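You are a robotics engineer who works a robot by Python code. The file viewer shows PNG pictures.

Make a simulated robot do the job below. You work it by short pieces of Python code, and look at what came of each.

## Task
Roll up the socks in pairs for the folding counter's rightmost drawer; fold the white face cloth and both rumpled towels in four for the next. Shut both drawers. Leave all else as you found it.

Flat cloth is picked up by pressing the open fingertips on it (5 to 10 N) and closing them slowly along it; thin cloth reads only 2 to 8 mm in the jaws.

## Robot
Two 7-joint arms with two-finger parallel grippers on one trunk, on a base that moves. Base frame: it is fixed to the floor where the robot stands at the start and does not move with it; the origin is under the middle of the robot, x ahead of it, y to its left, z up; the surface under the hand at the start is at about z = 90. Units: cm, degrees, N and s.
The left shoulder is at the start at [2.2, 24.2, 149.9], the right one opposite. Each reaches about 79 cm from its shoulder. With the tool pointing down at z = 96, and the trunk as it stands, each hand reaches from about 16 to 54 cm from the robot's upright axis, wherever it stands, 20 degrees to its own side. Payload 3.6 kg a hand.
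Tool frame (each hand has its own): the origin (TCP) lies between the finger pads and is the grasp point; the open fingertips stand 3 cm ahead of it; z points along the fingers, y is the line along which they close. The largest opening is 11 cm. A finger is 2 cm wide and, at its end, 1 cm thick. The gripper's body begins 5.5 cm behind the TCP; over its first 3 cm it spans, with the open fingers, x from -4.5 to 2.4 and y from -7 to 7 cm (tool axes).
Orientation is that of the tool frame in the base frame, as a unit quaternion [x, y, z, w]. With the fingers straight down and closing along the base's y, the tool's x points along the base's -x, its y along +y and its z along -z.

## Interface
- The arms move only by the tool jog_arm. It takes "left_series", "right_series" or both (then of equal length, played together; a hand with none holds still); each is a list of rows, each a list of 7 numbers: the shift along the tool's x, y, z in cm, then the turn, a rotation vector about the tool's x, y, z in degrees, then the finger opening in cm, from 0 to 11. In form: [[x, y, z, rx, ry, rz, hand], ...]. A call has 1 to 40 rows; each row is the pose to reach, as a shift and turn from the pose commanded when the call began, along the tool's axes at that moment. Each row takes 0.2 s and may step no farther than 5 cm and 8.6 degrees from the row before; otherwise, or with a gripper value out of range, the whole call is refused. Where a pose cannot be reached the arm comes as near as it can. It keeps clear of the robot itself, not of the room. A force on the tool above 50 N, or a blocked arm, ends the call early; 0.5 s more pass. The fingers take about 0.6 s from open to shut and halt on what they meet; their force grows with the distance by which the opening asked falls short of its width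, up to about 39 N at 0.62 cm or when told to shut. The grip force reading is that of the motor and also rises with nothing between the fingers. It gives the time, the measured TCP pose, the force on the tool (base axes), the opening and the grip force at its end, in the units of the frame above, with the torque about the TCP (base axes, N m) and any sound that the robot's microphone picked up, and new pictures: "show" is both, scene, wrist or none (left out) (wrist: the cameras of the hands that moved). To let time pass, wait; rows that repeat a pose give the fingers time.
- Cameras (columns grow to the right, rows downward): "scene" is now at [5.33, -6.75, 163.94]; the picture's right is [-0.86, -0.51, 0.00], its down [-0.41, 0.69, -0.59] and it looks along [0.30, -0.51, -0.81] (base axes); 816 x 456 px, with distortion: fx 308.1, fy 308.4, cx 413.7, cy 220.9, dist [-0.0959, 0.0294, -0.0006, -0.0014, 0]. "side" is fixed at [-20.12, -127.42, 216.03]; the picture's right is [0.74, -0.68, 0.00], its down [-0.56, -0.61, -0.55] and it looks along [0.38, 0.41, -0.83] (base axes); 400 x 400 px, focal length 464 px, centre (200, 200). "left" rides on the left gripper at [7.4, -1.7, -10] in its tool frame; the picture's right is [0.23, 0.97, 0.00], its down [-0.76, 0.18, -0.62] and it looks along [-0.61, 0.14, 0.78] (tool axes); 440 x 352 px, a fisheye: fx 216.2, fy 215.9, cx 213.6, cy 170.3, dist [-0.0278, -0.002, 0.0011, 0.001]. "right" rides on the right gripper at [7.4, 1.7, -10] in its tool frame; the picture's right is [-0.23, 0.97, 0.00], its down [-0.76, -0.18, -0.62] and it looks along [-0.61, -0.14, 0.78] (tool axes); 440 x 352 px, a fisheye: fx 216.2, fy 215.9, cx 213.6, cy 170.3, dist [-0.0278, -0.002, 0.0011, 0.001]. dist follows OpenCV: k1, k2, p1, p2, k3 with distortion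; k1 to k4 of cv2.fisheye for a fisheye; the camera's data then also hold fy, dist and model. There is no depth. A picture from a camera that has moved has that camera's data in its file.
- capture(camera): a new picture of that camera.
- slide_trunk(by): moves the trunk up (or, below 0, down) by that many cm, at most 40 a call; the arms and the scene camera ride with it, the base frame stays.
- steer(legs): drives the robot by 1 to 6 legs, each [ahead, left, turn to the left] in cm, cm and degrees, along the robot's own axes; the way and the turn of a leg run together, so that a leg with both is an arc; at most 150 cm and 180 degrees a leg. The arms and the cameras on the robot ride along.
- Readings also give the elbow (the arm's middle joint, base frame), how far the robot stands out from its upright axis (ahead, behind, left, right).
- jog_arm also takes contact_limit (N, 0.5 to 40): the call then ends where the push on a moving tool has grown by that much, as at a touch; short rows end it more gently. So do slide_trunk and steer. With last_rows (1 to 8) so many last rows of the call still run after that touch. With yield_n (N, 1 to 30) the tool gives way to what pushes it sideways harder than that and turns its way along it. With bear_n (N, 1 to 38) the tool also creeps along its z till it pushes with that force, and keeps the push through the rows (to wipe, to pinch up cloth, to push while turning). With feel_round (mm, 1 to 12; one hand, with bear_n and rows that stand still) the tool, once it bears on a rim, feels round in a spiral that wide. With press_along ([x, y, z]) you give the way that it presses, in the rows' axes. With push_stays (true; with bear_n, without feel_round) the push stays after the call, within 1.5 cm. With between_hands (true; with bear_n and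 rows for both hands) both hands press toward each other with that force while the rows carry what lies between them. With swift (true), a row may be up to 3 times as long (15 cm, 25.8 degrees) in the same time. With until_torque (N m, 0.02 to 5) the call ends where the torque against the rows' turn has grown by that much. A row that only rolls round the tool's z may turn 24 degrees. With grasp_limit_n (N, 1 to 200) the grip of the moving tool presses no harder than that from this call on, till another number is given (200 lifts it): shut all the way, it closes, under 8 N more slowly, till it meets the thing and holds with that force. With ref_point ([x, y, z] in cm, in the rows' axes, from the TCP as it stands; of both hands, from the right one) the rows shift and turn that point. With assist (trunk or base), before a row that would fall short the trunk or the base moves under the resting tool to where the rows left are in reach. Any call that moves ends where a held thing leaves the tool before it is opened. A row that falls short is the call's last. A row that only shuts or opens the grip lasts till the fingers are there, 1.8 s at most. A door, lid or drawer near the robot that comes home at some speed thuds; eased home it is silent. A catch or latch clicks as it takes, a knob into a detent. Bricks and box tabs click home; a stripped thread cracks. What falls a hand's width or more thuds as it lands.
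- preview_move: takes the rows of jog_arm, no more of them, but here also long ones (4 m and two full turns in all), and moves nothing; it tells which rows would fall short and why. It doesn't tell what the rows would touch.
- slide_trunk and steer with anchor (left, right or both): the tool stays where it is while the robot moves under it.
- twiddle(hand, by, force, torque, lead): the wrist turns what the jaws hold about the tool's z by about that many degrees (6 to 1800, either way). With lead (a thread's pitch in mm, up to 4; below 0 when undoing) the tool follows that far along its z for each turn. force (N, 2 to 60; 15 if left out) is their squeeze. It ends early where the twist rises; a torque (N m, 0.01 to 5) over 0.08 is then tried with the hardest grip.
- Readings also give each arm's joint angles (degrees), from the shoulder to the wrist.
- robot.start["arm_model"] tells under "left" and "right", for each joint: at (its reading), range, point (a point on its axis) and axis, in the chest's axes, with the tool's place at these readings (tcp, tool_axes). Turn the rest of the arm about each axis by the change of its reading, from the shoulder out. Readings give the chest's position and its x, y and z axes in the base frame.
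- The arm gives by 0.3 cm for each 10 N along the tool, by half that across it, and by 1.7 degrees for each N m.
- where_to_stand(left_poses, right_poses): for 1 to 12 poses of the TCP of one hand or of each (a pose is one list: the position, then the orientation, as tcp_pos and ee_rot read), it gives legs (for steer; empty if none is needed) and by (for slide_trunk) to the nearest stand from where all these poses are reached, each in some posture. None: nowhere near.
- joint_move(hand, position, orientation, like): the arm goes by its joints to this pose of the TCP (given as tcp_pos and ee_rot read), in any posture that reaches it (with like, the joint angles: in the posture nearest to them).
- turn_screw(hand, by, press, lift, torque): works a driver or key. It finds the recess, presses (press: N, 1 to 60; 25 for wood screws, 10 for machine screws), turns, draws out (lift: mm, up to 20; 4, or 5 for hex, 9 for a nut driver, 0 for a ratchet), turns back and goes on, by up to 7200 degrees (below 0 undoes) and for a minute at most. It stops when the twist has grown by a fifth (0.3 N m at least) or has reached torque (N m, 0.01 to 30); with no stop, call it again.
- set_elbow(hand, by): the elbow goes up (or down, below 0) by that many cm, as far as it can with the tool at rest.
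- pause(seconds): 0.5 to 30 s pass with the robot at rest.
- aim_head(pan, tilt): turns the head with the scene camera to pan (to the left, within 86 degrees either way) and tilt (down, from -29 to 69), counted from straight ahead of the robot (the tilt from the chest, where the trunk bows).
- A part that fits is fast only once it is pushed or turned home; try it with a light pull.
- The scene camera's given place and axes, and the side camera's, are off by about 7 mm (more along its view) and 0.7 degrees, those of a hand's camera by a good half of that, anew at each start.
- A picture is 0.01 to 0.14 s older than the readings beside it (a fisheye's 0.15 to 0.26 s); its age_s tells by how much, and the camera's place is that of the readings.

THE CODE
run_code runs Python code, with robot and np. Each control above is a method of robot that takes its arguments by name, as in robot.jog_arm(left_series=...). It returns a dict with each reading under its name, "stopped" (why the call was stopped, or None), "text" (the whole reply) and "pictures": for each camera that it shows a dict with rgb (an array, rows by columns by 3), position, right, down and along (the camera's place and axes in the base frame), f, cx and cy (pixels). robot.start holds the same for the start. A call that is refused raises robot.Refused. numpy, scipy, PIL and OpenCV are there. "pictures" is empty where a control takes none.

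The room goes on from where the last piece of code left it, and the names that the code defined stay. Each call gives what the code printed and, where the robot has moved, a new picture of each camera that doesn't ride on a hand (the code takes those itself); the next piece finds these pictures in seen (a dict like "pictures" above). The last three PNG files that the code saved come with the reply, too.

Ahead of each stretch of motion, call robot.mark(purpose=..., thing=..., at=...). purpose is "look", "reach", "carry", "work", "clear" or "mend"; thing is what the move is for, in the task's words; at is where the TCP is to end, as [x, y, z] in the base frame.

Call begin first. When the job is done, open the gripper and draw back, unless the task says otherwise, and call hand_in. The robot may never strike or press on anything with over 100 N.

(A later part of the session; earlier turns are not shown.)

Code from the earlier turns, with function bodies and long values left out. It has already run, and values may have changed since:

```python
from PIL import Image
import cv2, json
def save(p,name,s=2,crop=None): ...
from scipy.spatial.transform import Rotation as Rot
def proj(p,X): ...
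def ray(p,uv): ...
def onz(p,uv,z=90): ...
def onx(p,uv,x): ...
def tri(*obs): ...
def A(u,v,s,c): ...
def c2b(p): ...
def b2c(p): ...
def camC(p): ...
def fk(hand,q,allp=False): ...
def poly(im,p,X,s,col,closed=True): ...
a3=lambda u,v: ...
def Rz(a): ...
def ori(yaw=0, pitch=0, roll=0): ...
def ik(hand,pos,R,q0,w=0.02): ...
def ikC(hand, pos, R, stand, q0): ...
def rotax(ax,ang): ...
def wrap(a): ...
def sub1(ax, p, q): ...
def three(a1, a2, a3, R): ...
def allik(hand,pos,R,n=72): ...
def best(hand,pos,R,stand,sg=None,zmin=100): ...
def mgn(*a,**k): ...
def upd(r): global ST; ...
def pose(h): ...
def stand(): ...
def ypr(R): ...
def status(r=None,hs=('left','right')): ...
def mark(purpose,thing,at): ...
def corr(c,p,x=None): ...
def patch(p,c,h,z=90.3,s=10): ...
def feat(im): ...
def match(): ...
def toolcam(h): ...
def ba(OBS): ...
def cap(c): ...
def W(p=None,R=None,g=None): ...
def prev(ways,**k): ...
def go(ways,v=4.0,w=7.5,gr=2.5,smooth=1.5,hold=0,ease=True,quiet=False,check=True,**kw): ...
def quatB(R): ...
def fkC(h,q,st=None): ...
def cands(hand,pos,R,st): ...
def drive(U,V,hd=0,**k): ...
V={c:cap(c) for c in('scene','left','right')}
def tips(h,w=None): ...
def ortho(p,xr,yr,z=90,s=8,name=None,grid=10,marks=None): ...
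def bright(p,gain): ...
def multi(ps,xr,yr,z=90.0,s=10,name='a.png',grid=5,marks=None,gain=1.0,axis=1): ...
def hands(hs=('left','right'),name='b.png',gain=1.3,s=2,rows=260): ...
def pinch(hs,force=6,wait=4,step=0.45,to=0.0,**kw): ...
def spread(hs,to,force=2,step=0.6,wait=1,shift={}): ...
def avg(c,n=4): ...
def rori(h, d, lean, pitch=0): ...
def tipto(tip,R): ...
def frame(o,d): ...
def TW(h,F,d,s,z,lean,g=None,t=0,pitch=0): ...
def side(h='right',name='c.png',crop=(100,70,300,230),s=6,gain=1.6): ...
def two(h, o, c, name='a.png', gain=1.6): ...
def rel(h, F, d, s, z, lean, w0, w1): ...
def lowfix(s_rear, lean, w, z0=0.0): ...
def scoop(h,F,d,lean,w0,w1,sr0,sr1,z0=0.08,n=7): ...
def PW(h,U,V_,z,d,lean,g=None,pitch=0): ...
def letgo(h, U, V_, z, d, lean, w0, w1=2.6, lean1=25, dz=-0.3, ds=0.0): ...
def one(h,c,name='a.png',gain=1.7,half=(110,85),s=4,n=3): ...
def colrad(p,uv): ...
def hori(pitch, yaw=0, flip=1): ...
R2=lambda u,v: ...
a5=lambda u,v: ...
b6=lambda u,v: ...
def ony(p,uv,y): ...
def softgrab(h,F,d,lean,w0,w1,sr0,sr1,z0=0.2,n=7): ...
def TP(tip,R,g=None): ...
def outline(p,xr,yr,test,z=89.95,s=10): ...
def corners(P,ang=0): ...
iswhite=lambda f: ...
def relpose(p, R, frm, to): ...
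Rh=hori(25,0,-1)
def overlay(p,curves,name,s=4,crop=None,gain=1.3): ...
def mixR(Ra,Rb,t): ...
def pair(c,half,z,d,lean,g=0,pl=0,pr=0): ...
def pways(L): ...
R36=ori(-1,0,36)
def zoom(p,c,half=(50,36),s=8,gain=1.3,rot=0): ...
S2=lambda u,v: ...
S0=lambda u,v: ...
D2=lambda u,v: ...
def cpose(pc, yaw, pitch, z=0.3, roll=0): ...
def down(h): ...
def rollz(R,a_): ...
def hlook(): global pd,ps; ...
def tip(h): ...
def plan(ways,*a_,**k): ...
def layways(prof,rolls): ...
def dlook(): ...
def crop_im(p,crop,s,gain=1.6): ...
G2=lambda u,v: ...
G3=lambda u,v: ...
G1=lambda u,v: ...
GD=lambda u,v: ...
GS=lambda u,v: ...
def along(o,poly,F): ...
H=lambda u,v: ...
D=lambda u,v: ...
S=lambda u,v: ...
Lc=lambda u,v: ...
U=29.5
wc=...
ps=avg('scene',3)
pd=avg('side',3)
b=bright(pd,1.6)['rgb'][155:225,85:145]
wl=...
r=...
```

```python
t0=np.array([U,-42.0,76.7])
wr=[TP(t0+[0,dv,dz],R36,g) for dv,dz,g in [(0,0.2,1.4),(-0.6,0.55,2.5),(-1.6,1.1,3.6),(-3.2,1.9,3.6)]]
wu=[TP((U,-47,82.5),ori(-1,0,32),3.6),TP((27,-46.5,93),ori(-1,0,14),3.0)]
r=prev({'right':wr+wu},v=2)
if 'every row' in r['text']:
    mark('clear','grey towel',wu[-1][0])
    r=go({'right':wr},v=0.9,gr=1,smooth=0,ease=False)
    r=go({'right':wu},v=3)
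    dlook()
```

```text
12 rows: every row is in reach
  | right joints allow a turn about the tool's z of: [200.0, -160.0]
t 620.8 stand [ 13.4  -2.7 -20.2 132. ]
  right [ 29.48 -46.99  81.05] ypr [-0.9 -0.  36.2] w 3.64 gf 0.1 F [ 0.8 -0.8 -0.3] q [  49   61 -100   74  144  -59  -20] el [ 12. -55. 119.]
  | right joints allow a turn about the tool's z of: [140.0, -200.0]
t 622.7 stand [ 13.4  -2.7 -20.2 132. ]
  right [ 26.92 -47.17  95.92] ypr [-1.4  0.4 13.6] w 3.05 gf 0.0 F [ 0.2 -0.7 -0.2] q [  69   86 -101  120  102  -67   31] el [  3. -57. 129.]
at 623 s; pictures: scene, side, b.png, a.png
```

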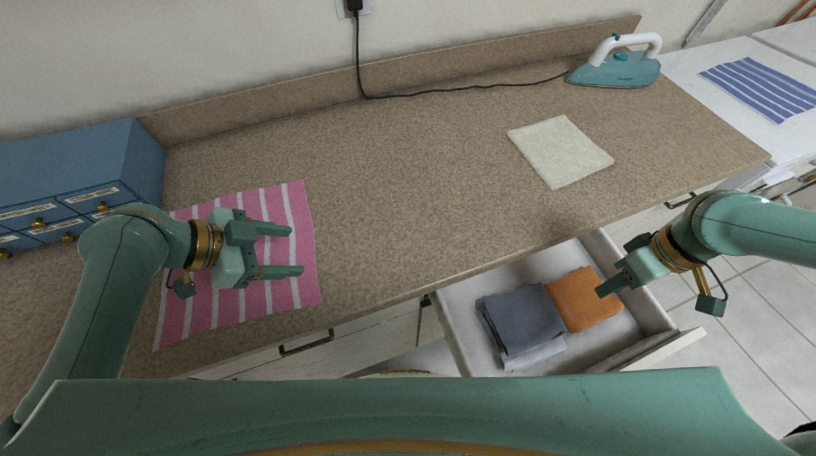

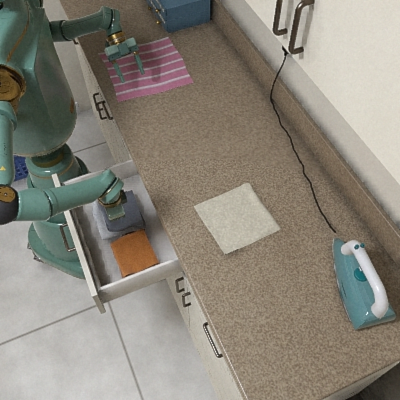

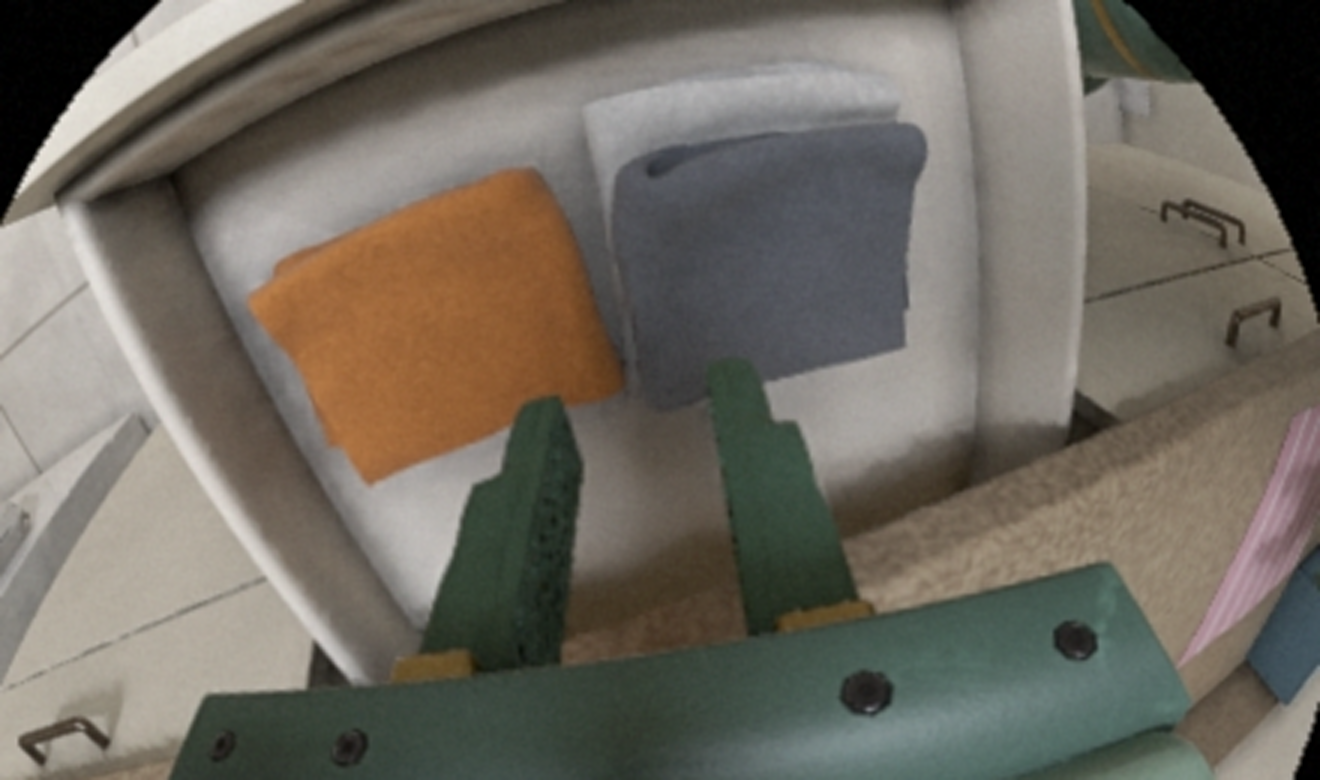

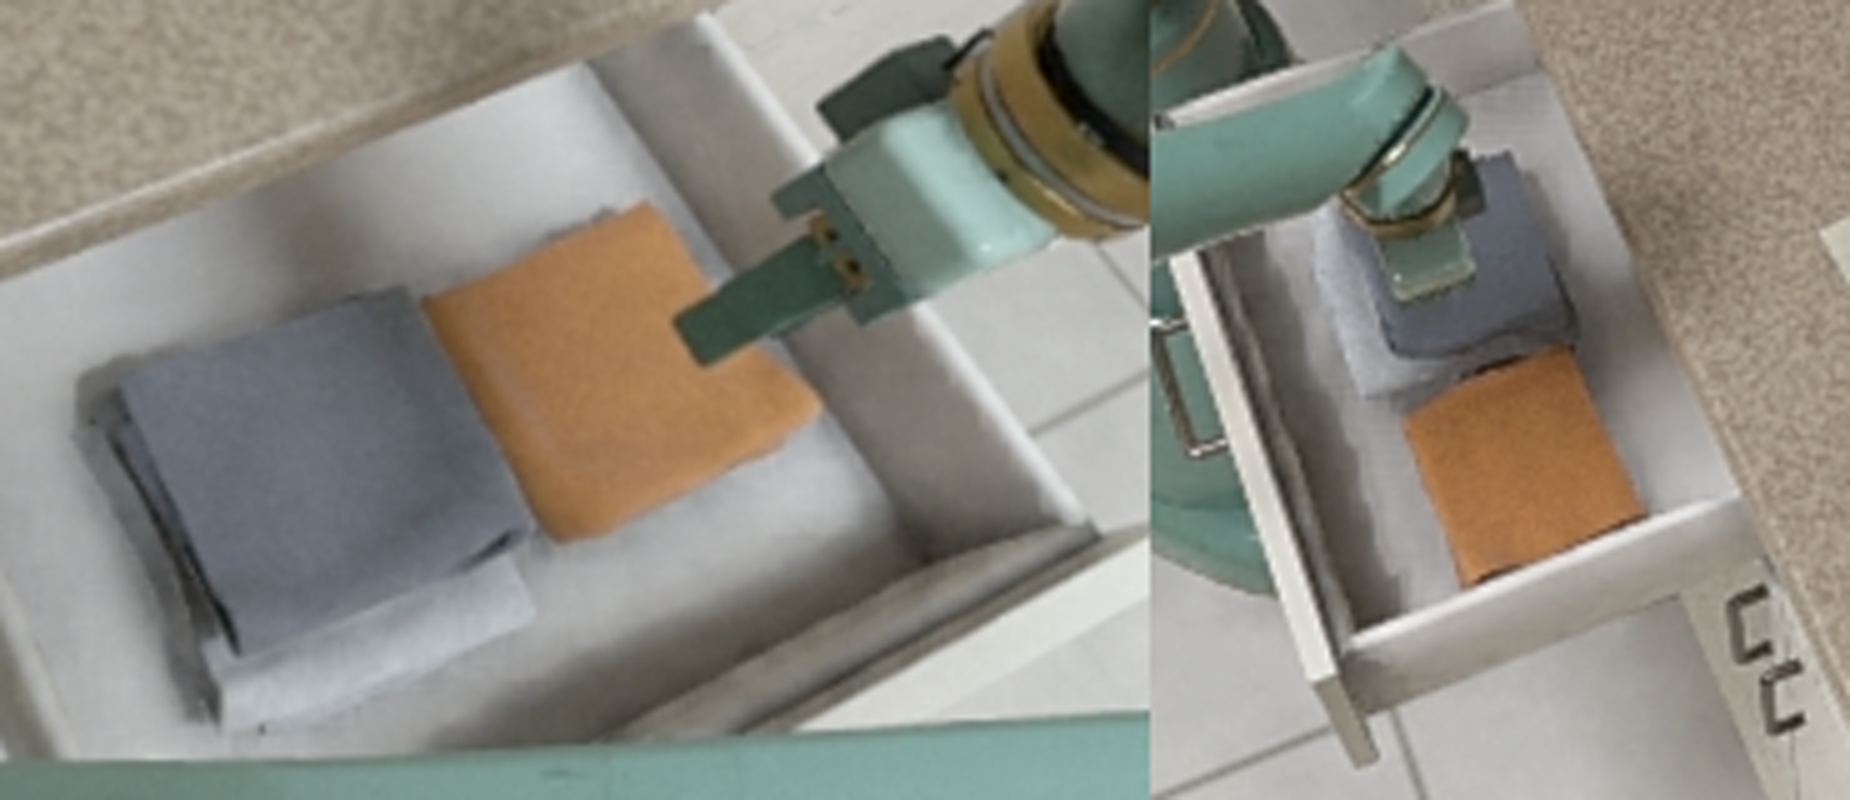

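```python
ps=avg('scene',3);pd=avg('side',3)
print('grey near-left top',tri((V['right'],(920/3,135/3)),(ps,(460+243/5,225+648/5))))
print('grey far-left top',tri((V['right'],(905/3,345/3)),(ps,(460+122/5,225+378/5)),(pd,(60+(1512-1150)/5,160+155/5))))
# handle & front check
ims=[]
for p,c,s in ((pd,(70,240),8),):
    im=np.ascontiguousarray(bright(p,1.2)['rgb'][165:325,40:130])
    im=cv2.resize(im,None,fx=6,fy=6,interpolation=cv2.INTER_CUBIC)
    for X in [(9.9,-37,81.7),(9.9,-47,81.7),(12.3,-16.7,85.5),(12.3,-66.7,85.5),(12.3,-51,80.5)]:
        u,v=proj(p,np.array(X,float))[0]
        cv2.circle(im,(int((u-40+.5)*6),int((v-165+.5)*6)),4,(255,0,0),-1)
    Image.fromarray(im).save('a.png')
```

```text
grey near-left top (array([ 24.64, -28.82,  79.55]), array([0.07, 0.07]))
grey far-left top (array([ 36.84, -30.04,  77.39]), array([0.41, 0.09, 0.36]))
at 623 s; pictures: a.png
```

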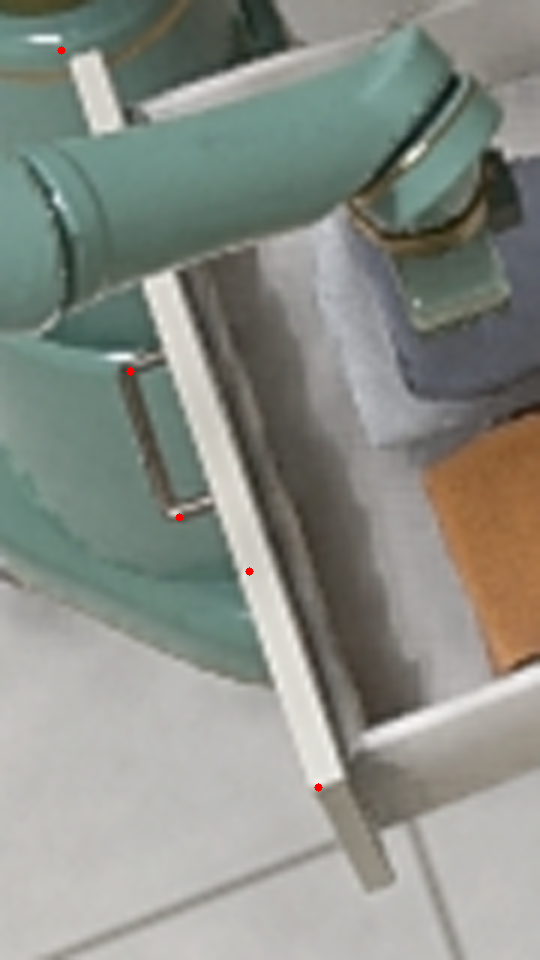

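```python
st=stand()
cands={'p60':ori(0,60,0),'p60r15':ori(0,60,15),'p65r25':ori(0,65,25),'Rh':Rh,'y20p62':ori(20,62,0),'p60r-15':ori(0,60,-15)}
for n,Rc in cands.items():
    print(n,Rc[:,2].round(2),[mgn('right',tipto((u,-51,80.5),Rc),Rc,st,sg=-1) for u in (8,12,18,24,30,36,42)],[mgn('right',tipto((u,-51,80.5),Rc),Rc,st,sg=1) for u in (8,12,18,24,30,36,42)])
    print('   ',best('right',tipto((10,-51,80.5),Rc),Rc,st,sg=-1),best('right',tipto((42,-51,80.5),Rc),Rc,st,sg=-1))
```

```text
p60 [ 0.87  0.   -0.5 ] [30, 30, 32, 34, 40, 46, 57] [52, 56, 59, 57, 58, 61, 66]
    (29, [-37, 8, 51, 78, 126, -83, -86], [-11, -26, 106]) (57, [-9, 34, -10, 78, 107, -20, -72], [0, -41, 106])
p60r15 [ 0.84  0.26 -0.48] [37, 37, 38, 42, 46, 48, 50] [56, 58, 61, 66, 70, 69, 63]
    (37, [-26, 14, 59, 67, 126, -112, -73], [-8, -31, 105]) (50, [-2, 27, 5, 65, 114, -57, -71], [4, -40, 104])
p65r25 [ 0.82  0.42 -0.38] [43, 41, 40, 41, 43, 44, 43] [43, 49, 55, 57, 56, 52, 43]
    (43, [-12, 64, -73, 49, -121, -94, -129], [-5, -50, 116]) (43, [10, 22, 17, 45, 118, -84, -77], [10, -41, 104])
Rh [ 0.91 -0.   -0.42] [54, 54, 60, 62, 62, 65, 68] [49, 52, 55, 58, 60, 65, 70]
    (55, [-9, 69, -92, 72, -82, -87, 109], [-5, -52, 118]) (68, [22, 56, -79, 74, -93, -34, 86], [6, -51, 114])
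y20p62 [ 0.83  0.3  -0.47] [38, 37, 40, 42, 45, 47, 48] [54, 60, 64, 69, 69, 66, 59]
    (37, [-23, 14, 62, 63, 125, -119, -80], [-6, -32, 104]) (48, [0, 25, 9, 61, 115, -64, -81], [5, -40, 104])
p60r-15 [ 0.84 -0.26 -0.48] [23, 24, 26, 30, 39, 52, 59] [52, 54, 52, 50, 51, 54, 52]
    (23, [-41, 0, 48, 86, 125, -61, -98], [-12, -22, 107]) (59, [-1, 47, -42, 85, -51, -26, 109], [1, -47, 109])
at 623 s; pictures: none, as the robot has not moved
```

```python
print(Rh.round(2))
p0,R0_=pose('right')
HP=np.array([[x,y,z] for x in(-1,1) for y in(-1.8,1.8) for z in (3,0)]+[[x,y,z] for x in(-4.5,2.4) for y in(-7,0,7) for z in(-5.5,-8.5,-12)]+[[7.4+a,1.7+b,-10+c] for a in(-2,2) for b in(-2,2) for c in(-2,1.5)],float)
def boxd(P,lo,hi): return np.linalg.norm(np.maximum(np.maximum(np.array(lo)-P,P-np.array(hi)),0),axis=1).min()
def clear(ab):
    o=[]
    for p,R,*_ in ab['right']:
        P=p+HP@R.T
        o.append((round(boxd(P,(12.0,-66.7,69.6),(14.5,-16.7,85.5)),1),round(boxd(P,(9.3,-47.5,81),(12.3,-36.5,82.4)),1)))
    return o
for n,Rc in (('Rh',Rh),('p60r15',ori(0,60,15))):
    wa=[TP((17,-50,92.5),mixR(R0_,Rc,0.4),1.0),TP((8.0,-51.5,89),mixR(R0_,Rc,0.8),0),TP((8.0,-51.5,82.5),Rc,0),TP((10.5,-51.5,80.5),Rc,0)]
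    wp=[TP((38.5,-52,80.5),Rc,0),TP((42.5,-52.1,80.5),Rc,0)]
    print(n,np.degrees(Rot.from_matrix(R0_.T@Rc).magnitude()))
    r=prev({'right':wa+wp},v=4)
    out,ab=plan({'right':wa},v=4);print(clear(ab))
```

```text
[[-0.   -0.42  0.91]
 [-1.    0.   -0.  ]
 [ 0.   -0.91 -0.42]]
Rh 114.3660875804307
26 rows: every row is in reach
[(np.float64(12.9), np.float64(16.5)), (np.float64(11.9), np.float64(15.6)), (np.float64(10.4), np.float64(14.2)), (np.float64(9.0), np.float64(12.8)), (np.float64(7.8), np.float64(11.6)), (np.float64(6.9), np.float64(10.6)), (np.float64(6.1), np.float64(9.8)), (np.float64(5.5), np.float64(8.9)), (np.float64(4.7), np.float64(8.2)), (np.float64(4.1), np.float64(7.7)), (np.float64(4.0), np.float64(7.2)), (np.float64(4.2), np.float64(6.6)), (np.float64(4.7), np.float64(6.1)), (np.float64(4.5), np.float64(5.0)), (np.float64(3.3), np.float64(3.8)), (np.float64(2.9), np.float64(3.4)), (np.float64(1.7), np.float64(3.1)), (np.float64(0.7), np.float64(3.0))]
p60r15 59.68776403986664
19 rows: right hand would fall short: row 9, 10, 11, 12, 13, 14, 15, 16, 17, 18, 19 (row 9: joint 2, 3 at its end (1 is at the shoulder); short by 2.8 cm and 4.0 degrees; another posture of the arm reaches the last pose; with assist the robot looks for a place from which the rows are in reach)
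[(np.float64(12.4), np.float64(16.1)), (np.float64(10.3), np.float64(14.2)), (np.float64(8.1), np.float64(12.3)), (np.float64(6.4), np.float64(10.8)), (np.float64(5.2), np.float64(9.2)), (np.float64(4.1), np.float64(8.0)), (np.float64(4.0), np.float64(6.9)), (np.float64(3.5), np.float64(5.2)), (np.float64(2.7), np.float64(3.1)), (np.float64(1.5), np.float64(2.3)), (np.float64(0.6), np.float64(2.3))]
at 623 s; pictures: scene, side
```

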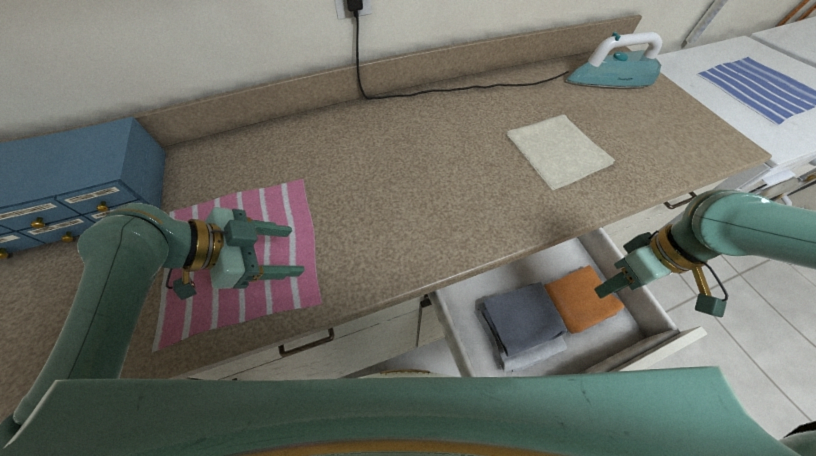

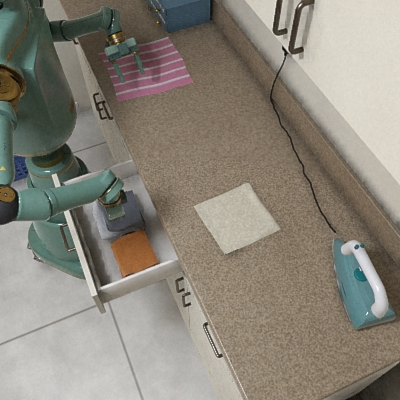

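```python
Rc=Rh
wa=[TP((17,-50,92.5),mixR(R0_,Rc,0.4),1.0),TP((8.0,-51.5,89),mixR(R0_,Rc,0.8),0),TP((8.0,-51.5,82.5),Rc,0),TP((10.3,-51.5,80.5),Rc,0)]
mark('reach','second drawer',wa[-1][0])
r=go({'right':wa},v=3.5)
V['right']=cap('right');save(bright(V['right'],1.2),'b.png',2)
print(tip('right'))
```

```text
| right joints allow a turn about the tool's z of: [60.0, -290.0]
t 628.8 stand [ 13.4  -2.7 -20.2 132. ]
  right [  7.51 -51.47  81.8 ] ypr [ 90.3   0.3 -64.7] w 0.0 gf 30.4 F [ 0.7 -0.8 -1. ] q [  12   67 -121   71  -66 -101  113] el [ -0. -53. 117.]
[ 10.22 -51.45  80.52]
at 629 s; pictures: scene, side, b.png
```

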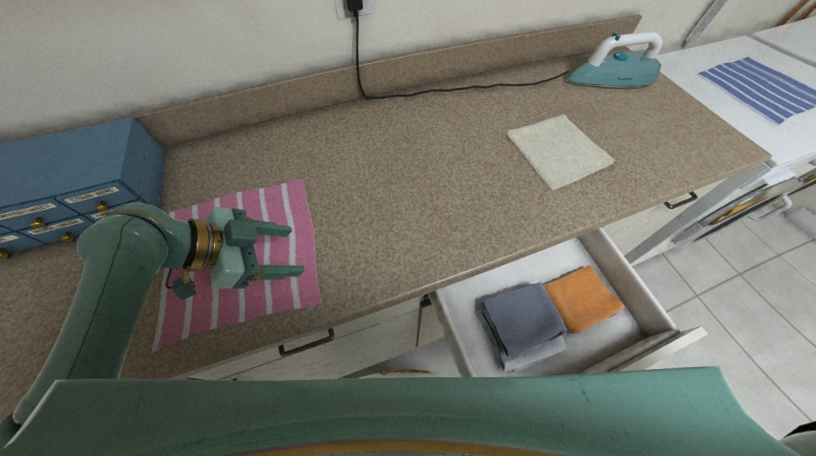

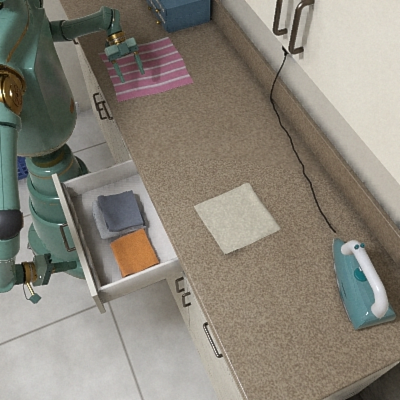

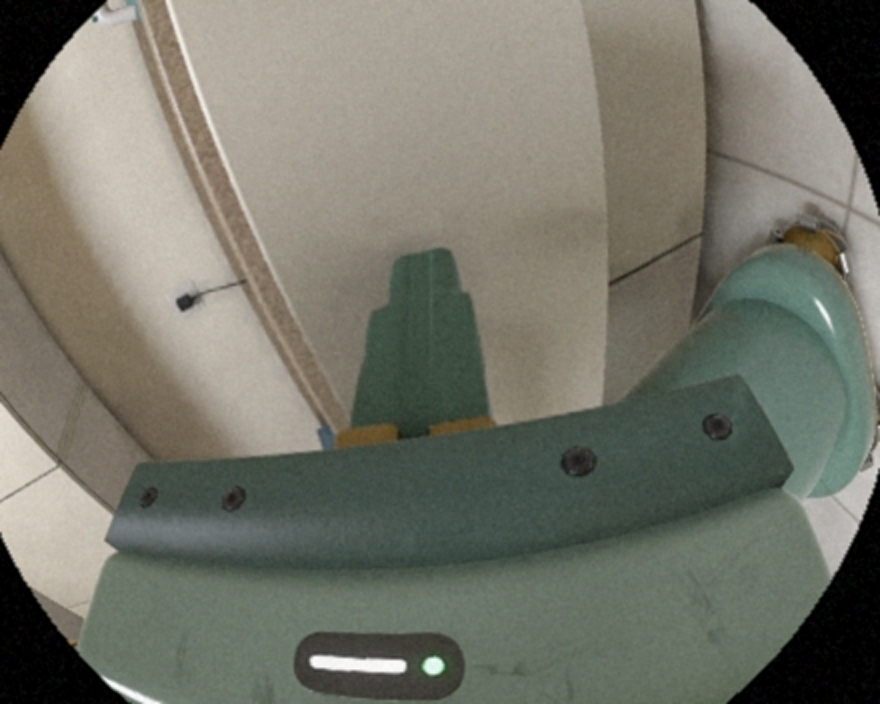

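```python
us=[10.9,11.6,12.4,13.4,14.7,16.3,18.1,20,22,24,26,28,29.9,31.7,33.3,34.7,35.9,36.9,37.7,38.2,38.5]
p0,Rm=pose('right')
wp=[TP((38.5,-52.0,80.5),Rh,0)]
out,ab=plan({'right':wp},v=1.5)
print([round(float(a[0][0]+2.72),1) for a in ab['right']])
r=prev({'right':wp},v=1.5)
if 'every row' in r['text']:
    mark('work','second drawer',TP((41.6,-52.05,80.5),Rh,0)[0])
    r=go({'right':wp},v=1.5)
    print(r['text'][-500:])
    V['right']=cap('right');save(bright(V['right'],1.2),'b.png',2)
```

```text
[10.8, 12.0, 13.5, 14.9, 16.4, 17.8, 19.3, 20.7, 22.2, 23.6, 25.1, 26.5, 28.0, 29.4, 30.9, 32.3, 33.8, 35.2, 36.7, 37.9, 38.5]
21 rows: every row is in reach
  | right joints allow a turn about the tool's z of: [80.0, -270.0]
t 633.5 stand [ 13.4  -2.7 -20.2 132. ]
  right [ 35.79 -52.02  81.82] ypr [ 89.9   0.2 -64.9] w 0.0 gf 30.5 F [-1.7  0.8 -0.8] q [  44   60 -117   79  -72  -56   91] el [ 10. -54. 117.]
.14]
right_grip_width: 0.0
right_gripper_force: 30.5
right_joint angles: [43.5, 59.8, -116.6, 79.1, -71.7, -56.1, 90.6]
right_elbow: [-7.3, -54.89, 117.4]
right joints allow a turn about the tool's z of: [80.0, -270.0]
trunk travel left (down, up): [-43.3, 33.0]
robot x, y, heading: [11.89, -6.67, -38.2]
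stands out: [41.0, 31.0, 46.0, 57.0]
chest position: [13.62, -7.98, 132.03]
chest axes: [[0.7845, -0.6177, -0.0544], [0.6186, 0.7857, 0.0], [0.0427, -0.0337, 0.9985]]
head pan, tilt: [0.0, 58.1]
at 633 s; pictures: scene, side, b.png
```

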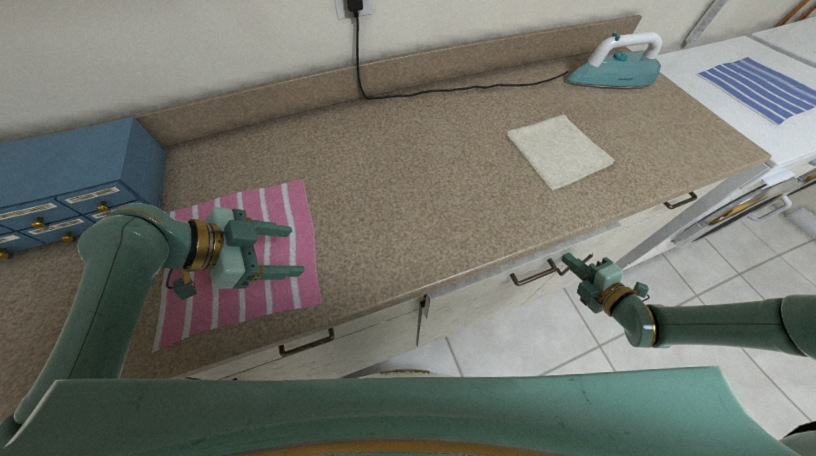

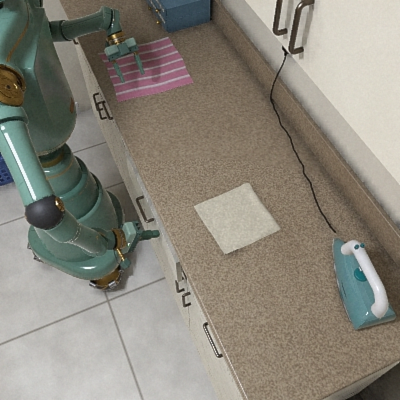

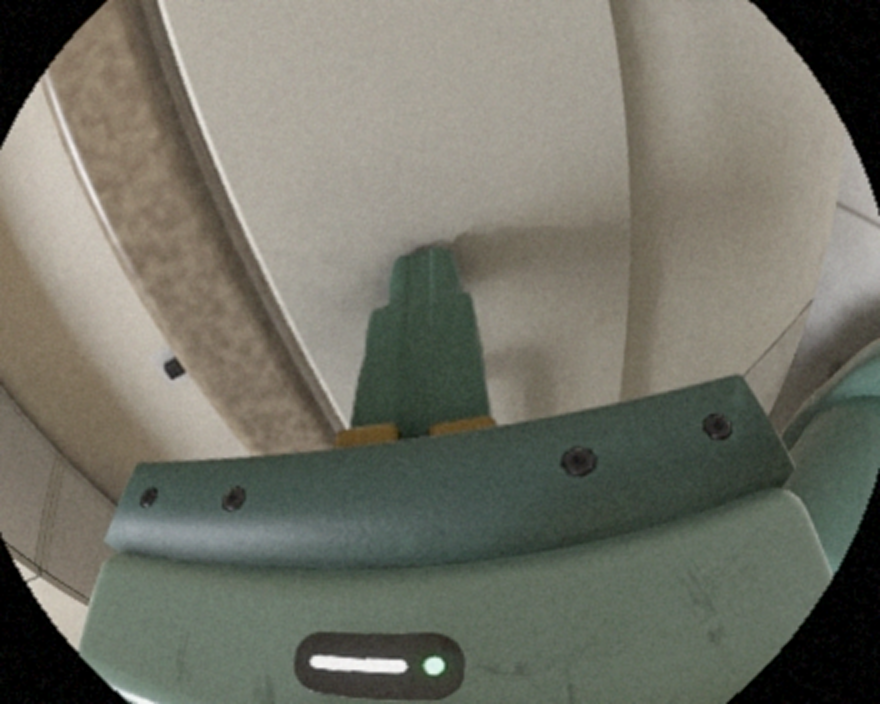

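```python
wp=[TP((43.0,-52.08,80.5),Rh,0)]
mark('work','second drawer',TP((41.7,-52.05,80.5),Rh,0)[0])
r=go({'right':wp},v=0.3,check=False,contact_limit=10)
print(r['text'][:700]);print(tip('right'))
V['right']=cap('right');save(bright(V['right'],1.2),'b.png',2)
ps=avg('scene',3);pd=avg('side',3)
save(bright(ps,1.5),'a.png',3,crop=(250,160,760,380))
```

```text
STOPPED: stopped in row 15 (right hand): the force on the tool changed by as much as was asked; the commanded pose now lies on the row's line, as far along as the tool got
  | right joints allow a turn about the tool's z of: [80.0, -270.0]
  | heard: thud
  | stopped in row 15 (right hand): the force on the tool changed by as much as was asked; the commanded pose now lies on the row's line, as far along as the tool got
t 637.0 stand [ 13.4  -2.7 -20.2 132. ]
  right [ 38.87 -52.08  81.78] ypr [ 89.8  -0.1 -65. ] w 0.0 gf 30.4 F [-4.8 -0.1  0.4] q [  45   57 -115   76  -72  -52   90] el [ 12. -54. 117.]
time: 637.0
left_tcp_pos: [50.85, -11.18, 100.07]
left_ee_rot: [0.737, 0.571, -0.272, 0.237]
left_ft_force: [0.5, -0.1, -0.7]
left_moment: [-0.06, 0.05, -0.04]
left_grip_width: 6.89
left_gripper_force: 0.0
left_joint angles: [-9.0, 29.1, 1.4, 130.6, 89.7, -98.1, -13.1]
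left_elbow: [37.3, 23.52, 104.7]
right_tcp_pos: [20.87, -61.54, 81.78]
right_ee_rot: [-0.495, 0.683, -0.436, 0.315]
right_ft_force: [-4.6, 1.4, 0.4]
right_moment: [0.0, -0.14, 0.12]
right_grip_width: 0.0
right_gripper_force: 30.4
right_joint angles: [45.1, 57.0, -115.1, 76.5, -71.5, -52.4, 89.6]
right_elbow: [-5.7, -55.02, 116.88]
right joints allow a turn about the tool's z of: [80.0, -270.0]
trunk travel left (down, up): [-4
[ 41.59 -52.09  80.51]
at 637 s; pictures: scene, side, b.png, a.png
```

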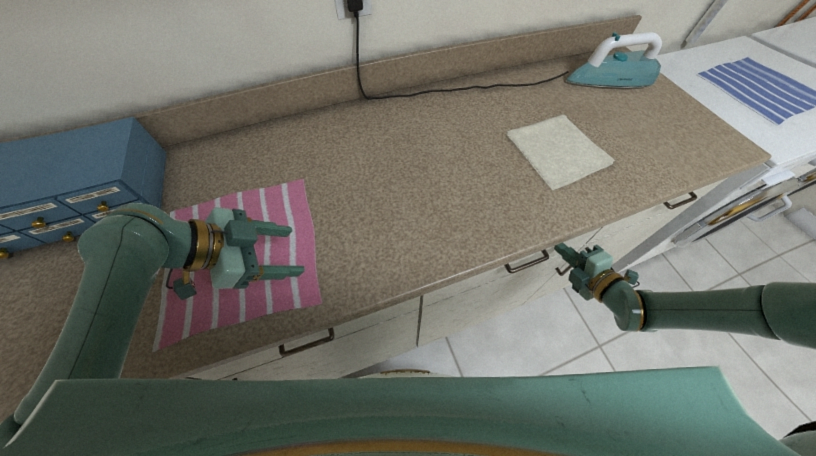

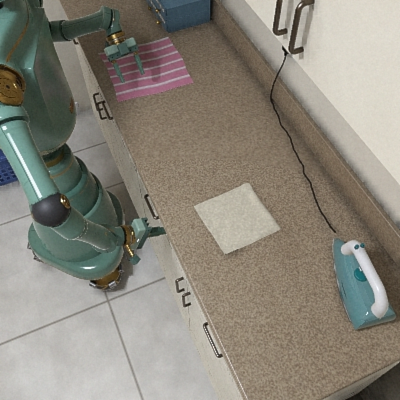

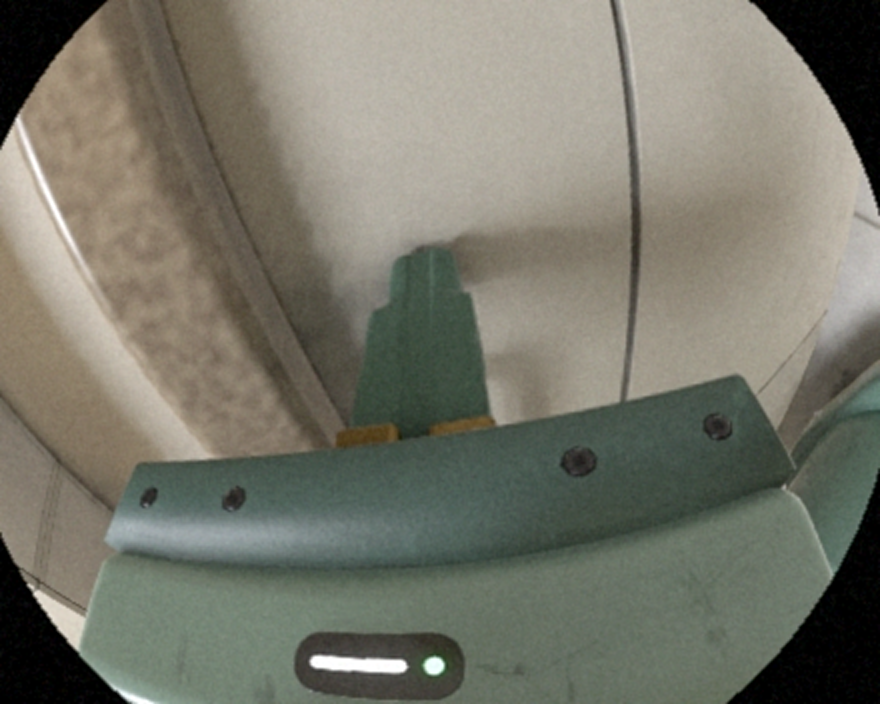

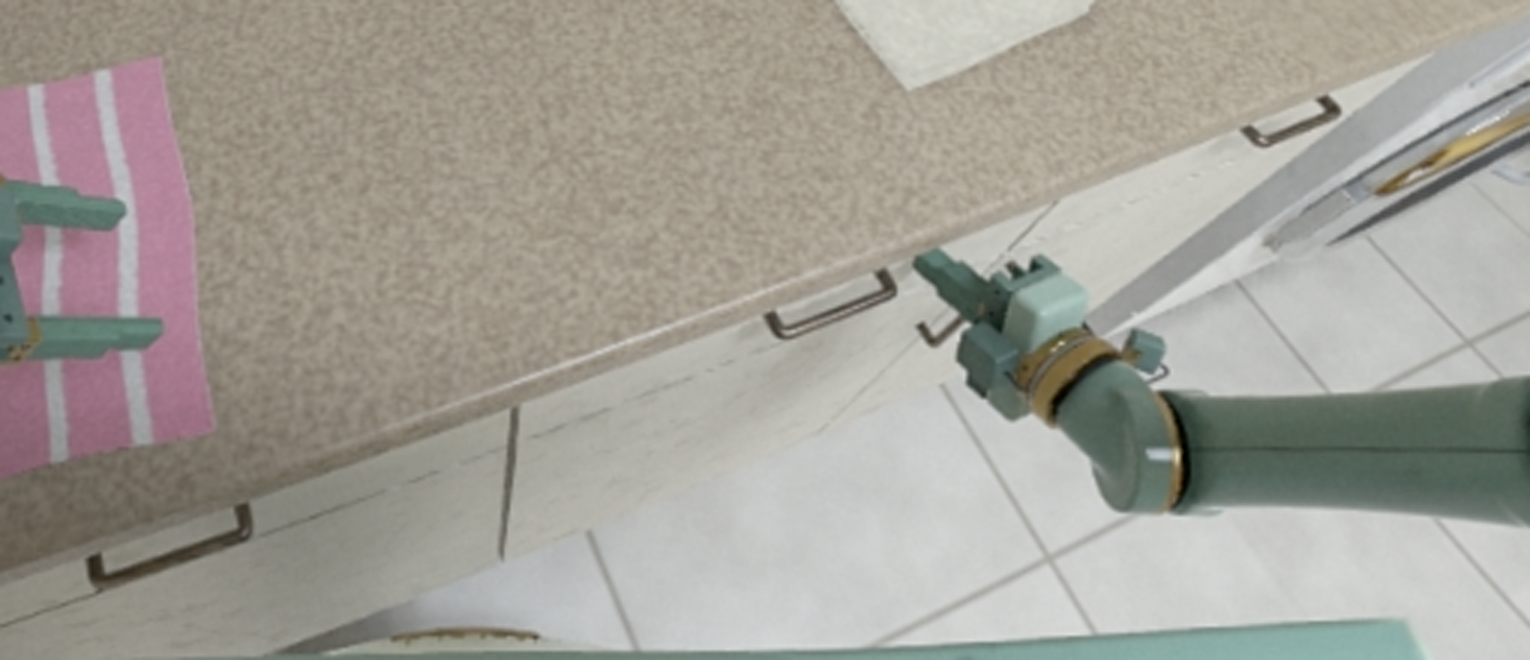

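```python
wb=[TP((36,-52,81.5),Rh,1.0),TP((24,-52,85),Rh,7.0)]
r=prev({'right':wb},v=3)
if 'every row' in r['text']:
    mark('clear','second drawer',wb[-1][0])
    r=go({'right':wb},v=3)
V['right']=avg('right',3);save(np.ascontiguousarray(np.rot90(bright(V['right'],1.2)['rgb'],-1)),'b.png',3)
ps=avg('scene',3);pd=avg('side',3)
im=cv2.resize(np.ascontiguousarray(bright(ps,1.5)['rgb'][160:380,250:760]),None,fx=3,fy=3,interpolation=cv2.INTER_CUBIC)
for X in [(39.85,-37.4,81.7),(39.85,-46.8,81.7)]:
    u,v=proj(ps,np.array(X,float))[0];cv2.circle(im,(int((u-250+.5)*3),int((v-160+.5)*3)),3,(255,0,0),-1)
Image.fromarray(im).save('a.png')
s0=robot.start['pictures']['side']['rgb'] if 'pictures' in robot.start and 'side' in robot.start['pictures'] else None
if s0 is not None:
    Image.fromarray(cv2.resize(np.concatenate([s0,pd['rgb'].astype(np.uint8)],1),None,fx=2.2,fy=2.2,interpolation=cv2.INTER_CUBIC)).save('c.png')
```

```text
8 rows: every row is in reach
  | right joints allow a turn about the tool's z of: [70.0, -270.0]
t 638.9 stand [ 13.4  -2.7 -20.2 132. ]
  right [ 21.41 -52.08  86.21] ypr [ 90.1   0.  -65.1] w 7.03 gf 0.1 F [ 0.4 -1.1 -1.1] q [  31   77 -116   93  -78  -70   94] el [  2. -56. 123.]
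at 639 s; pictures: scene, side, b.png, a.png, c.png
```

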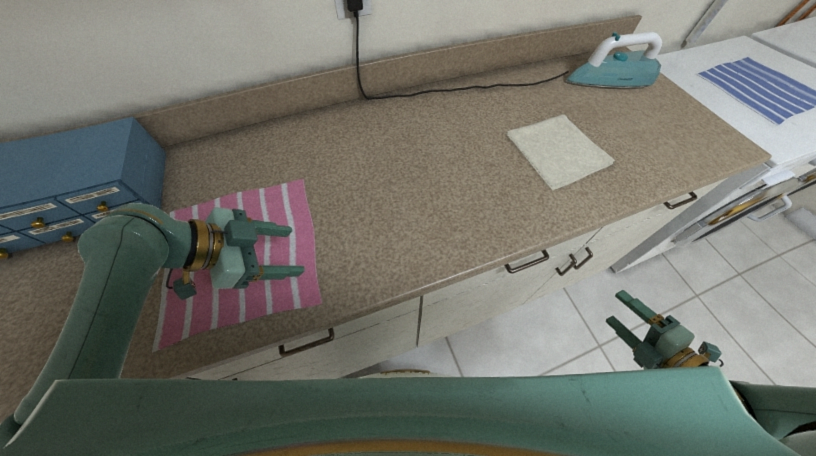

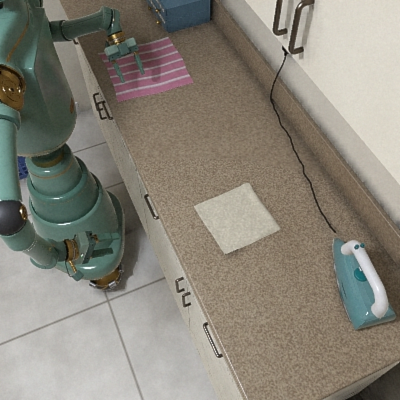

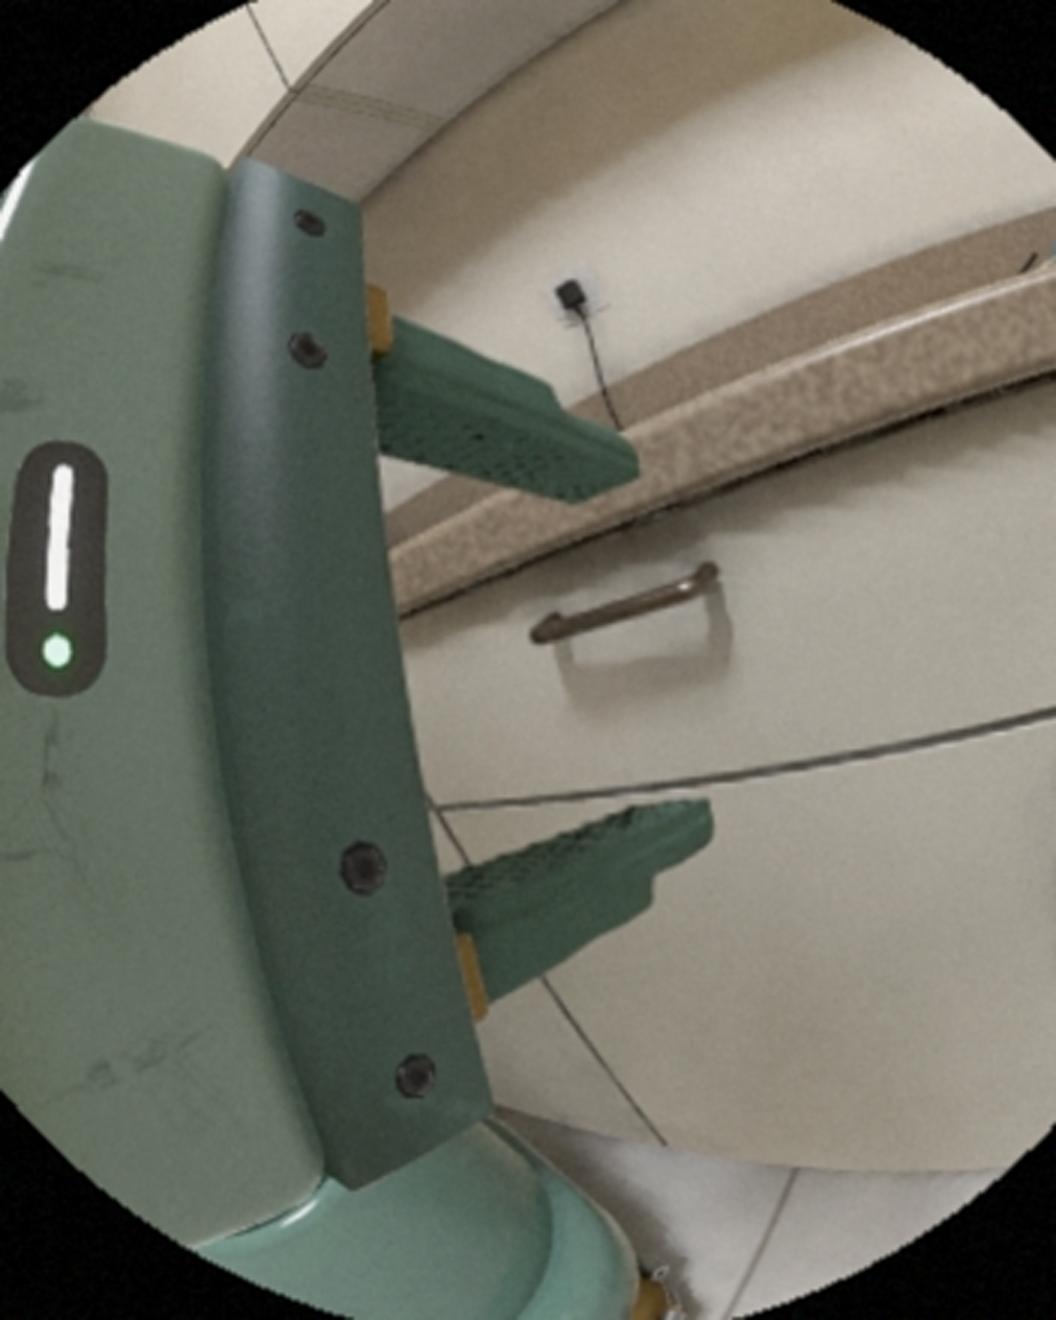

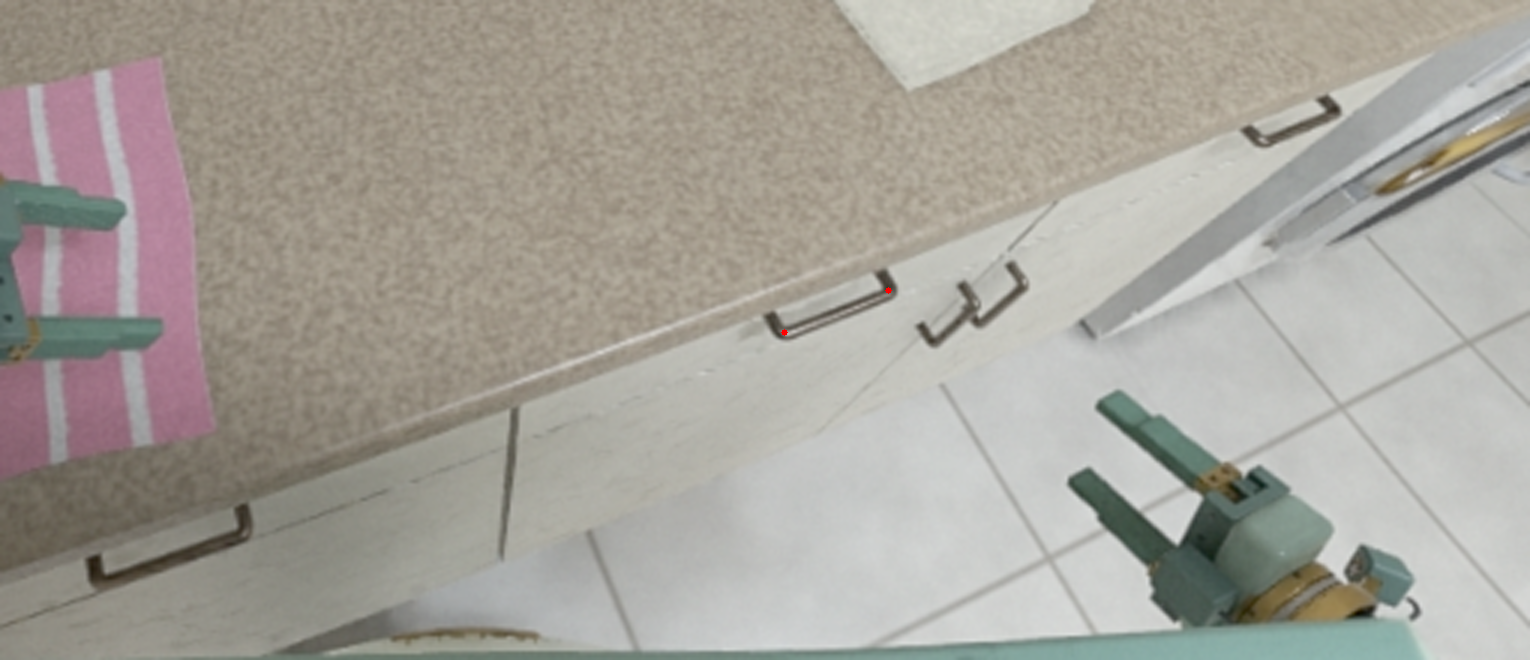

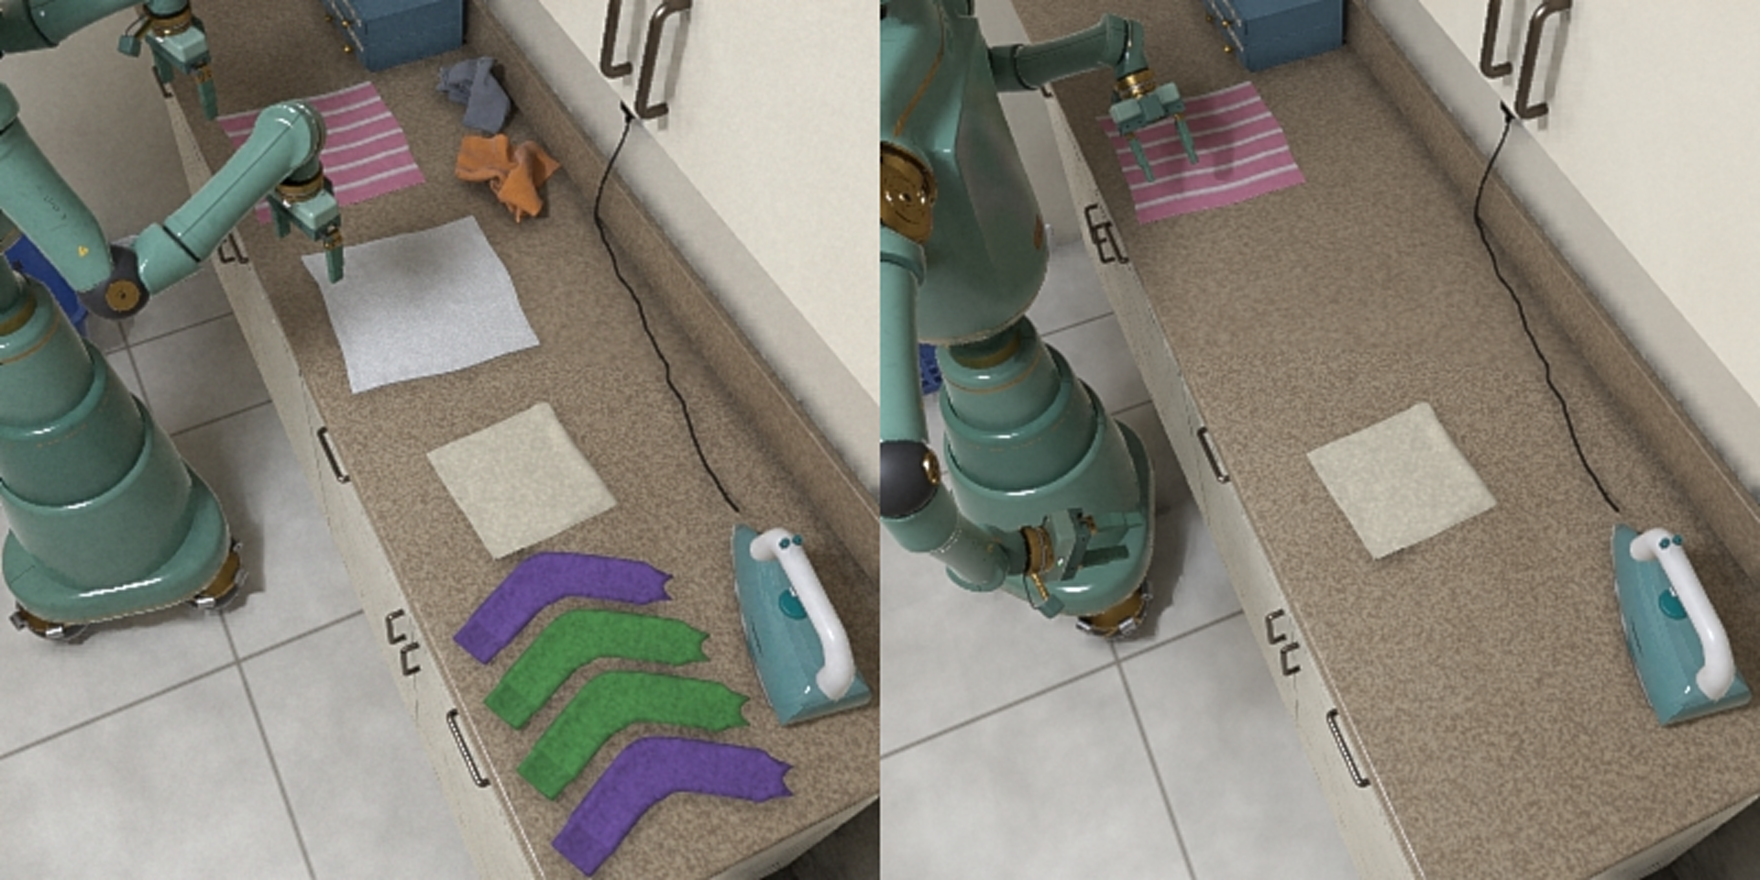

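Request:
hand_in()

```text
Handed in.
```

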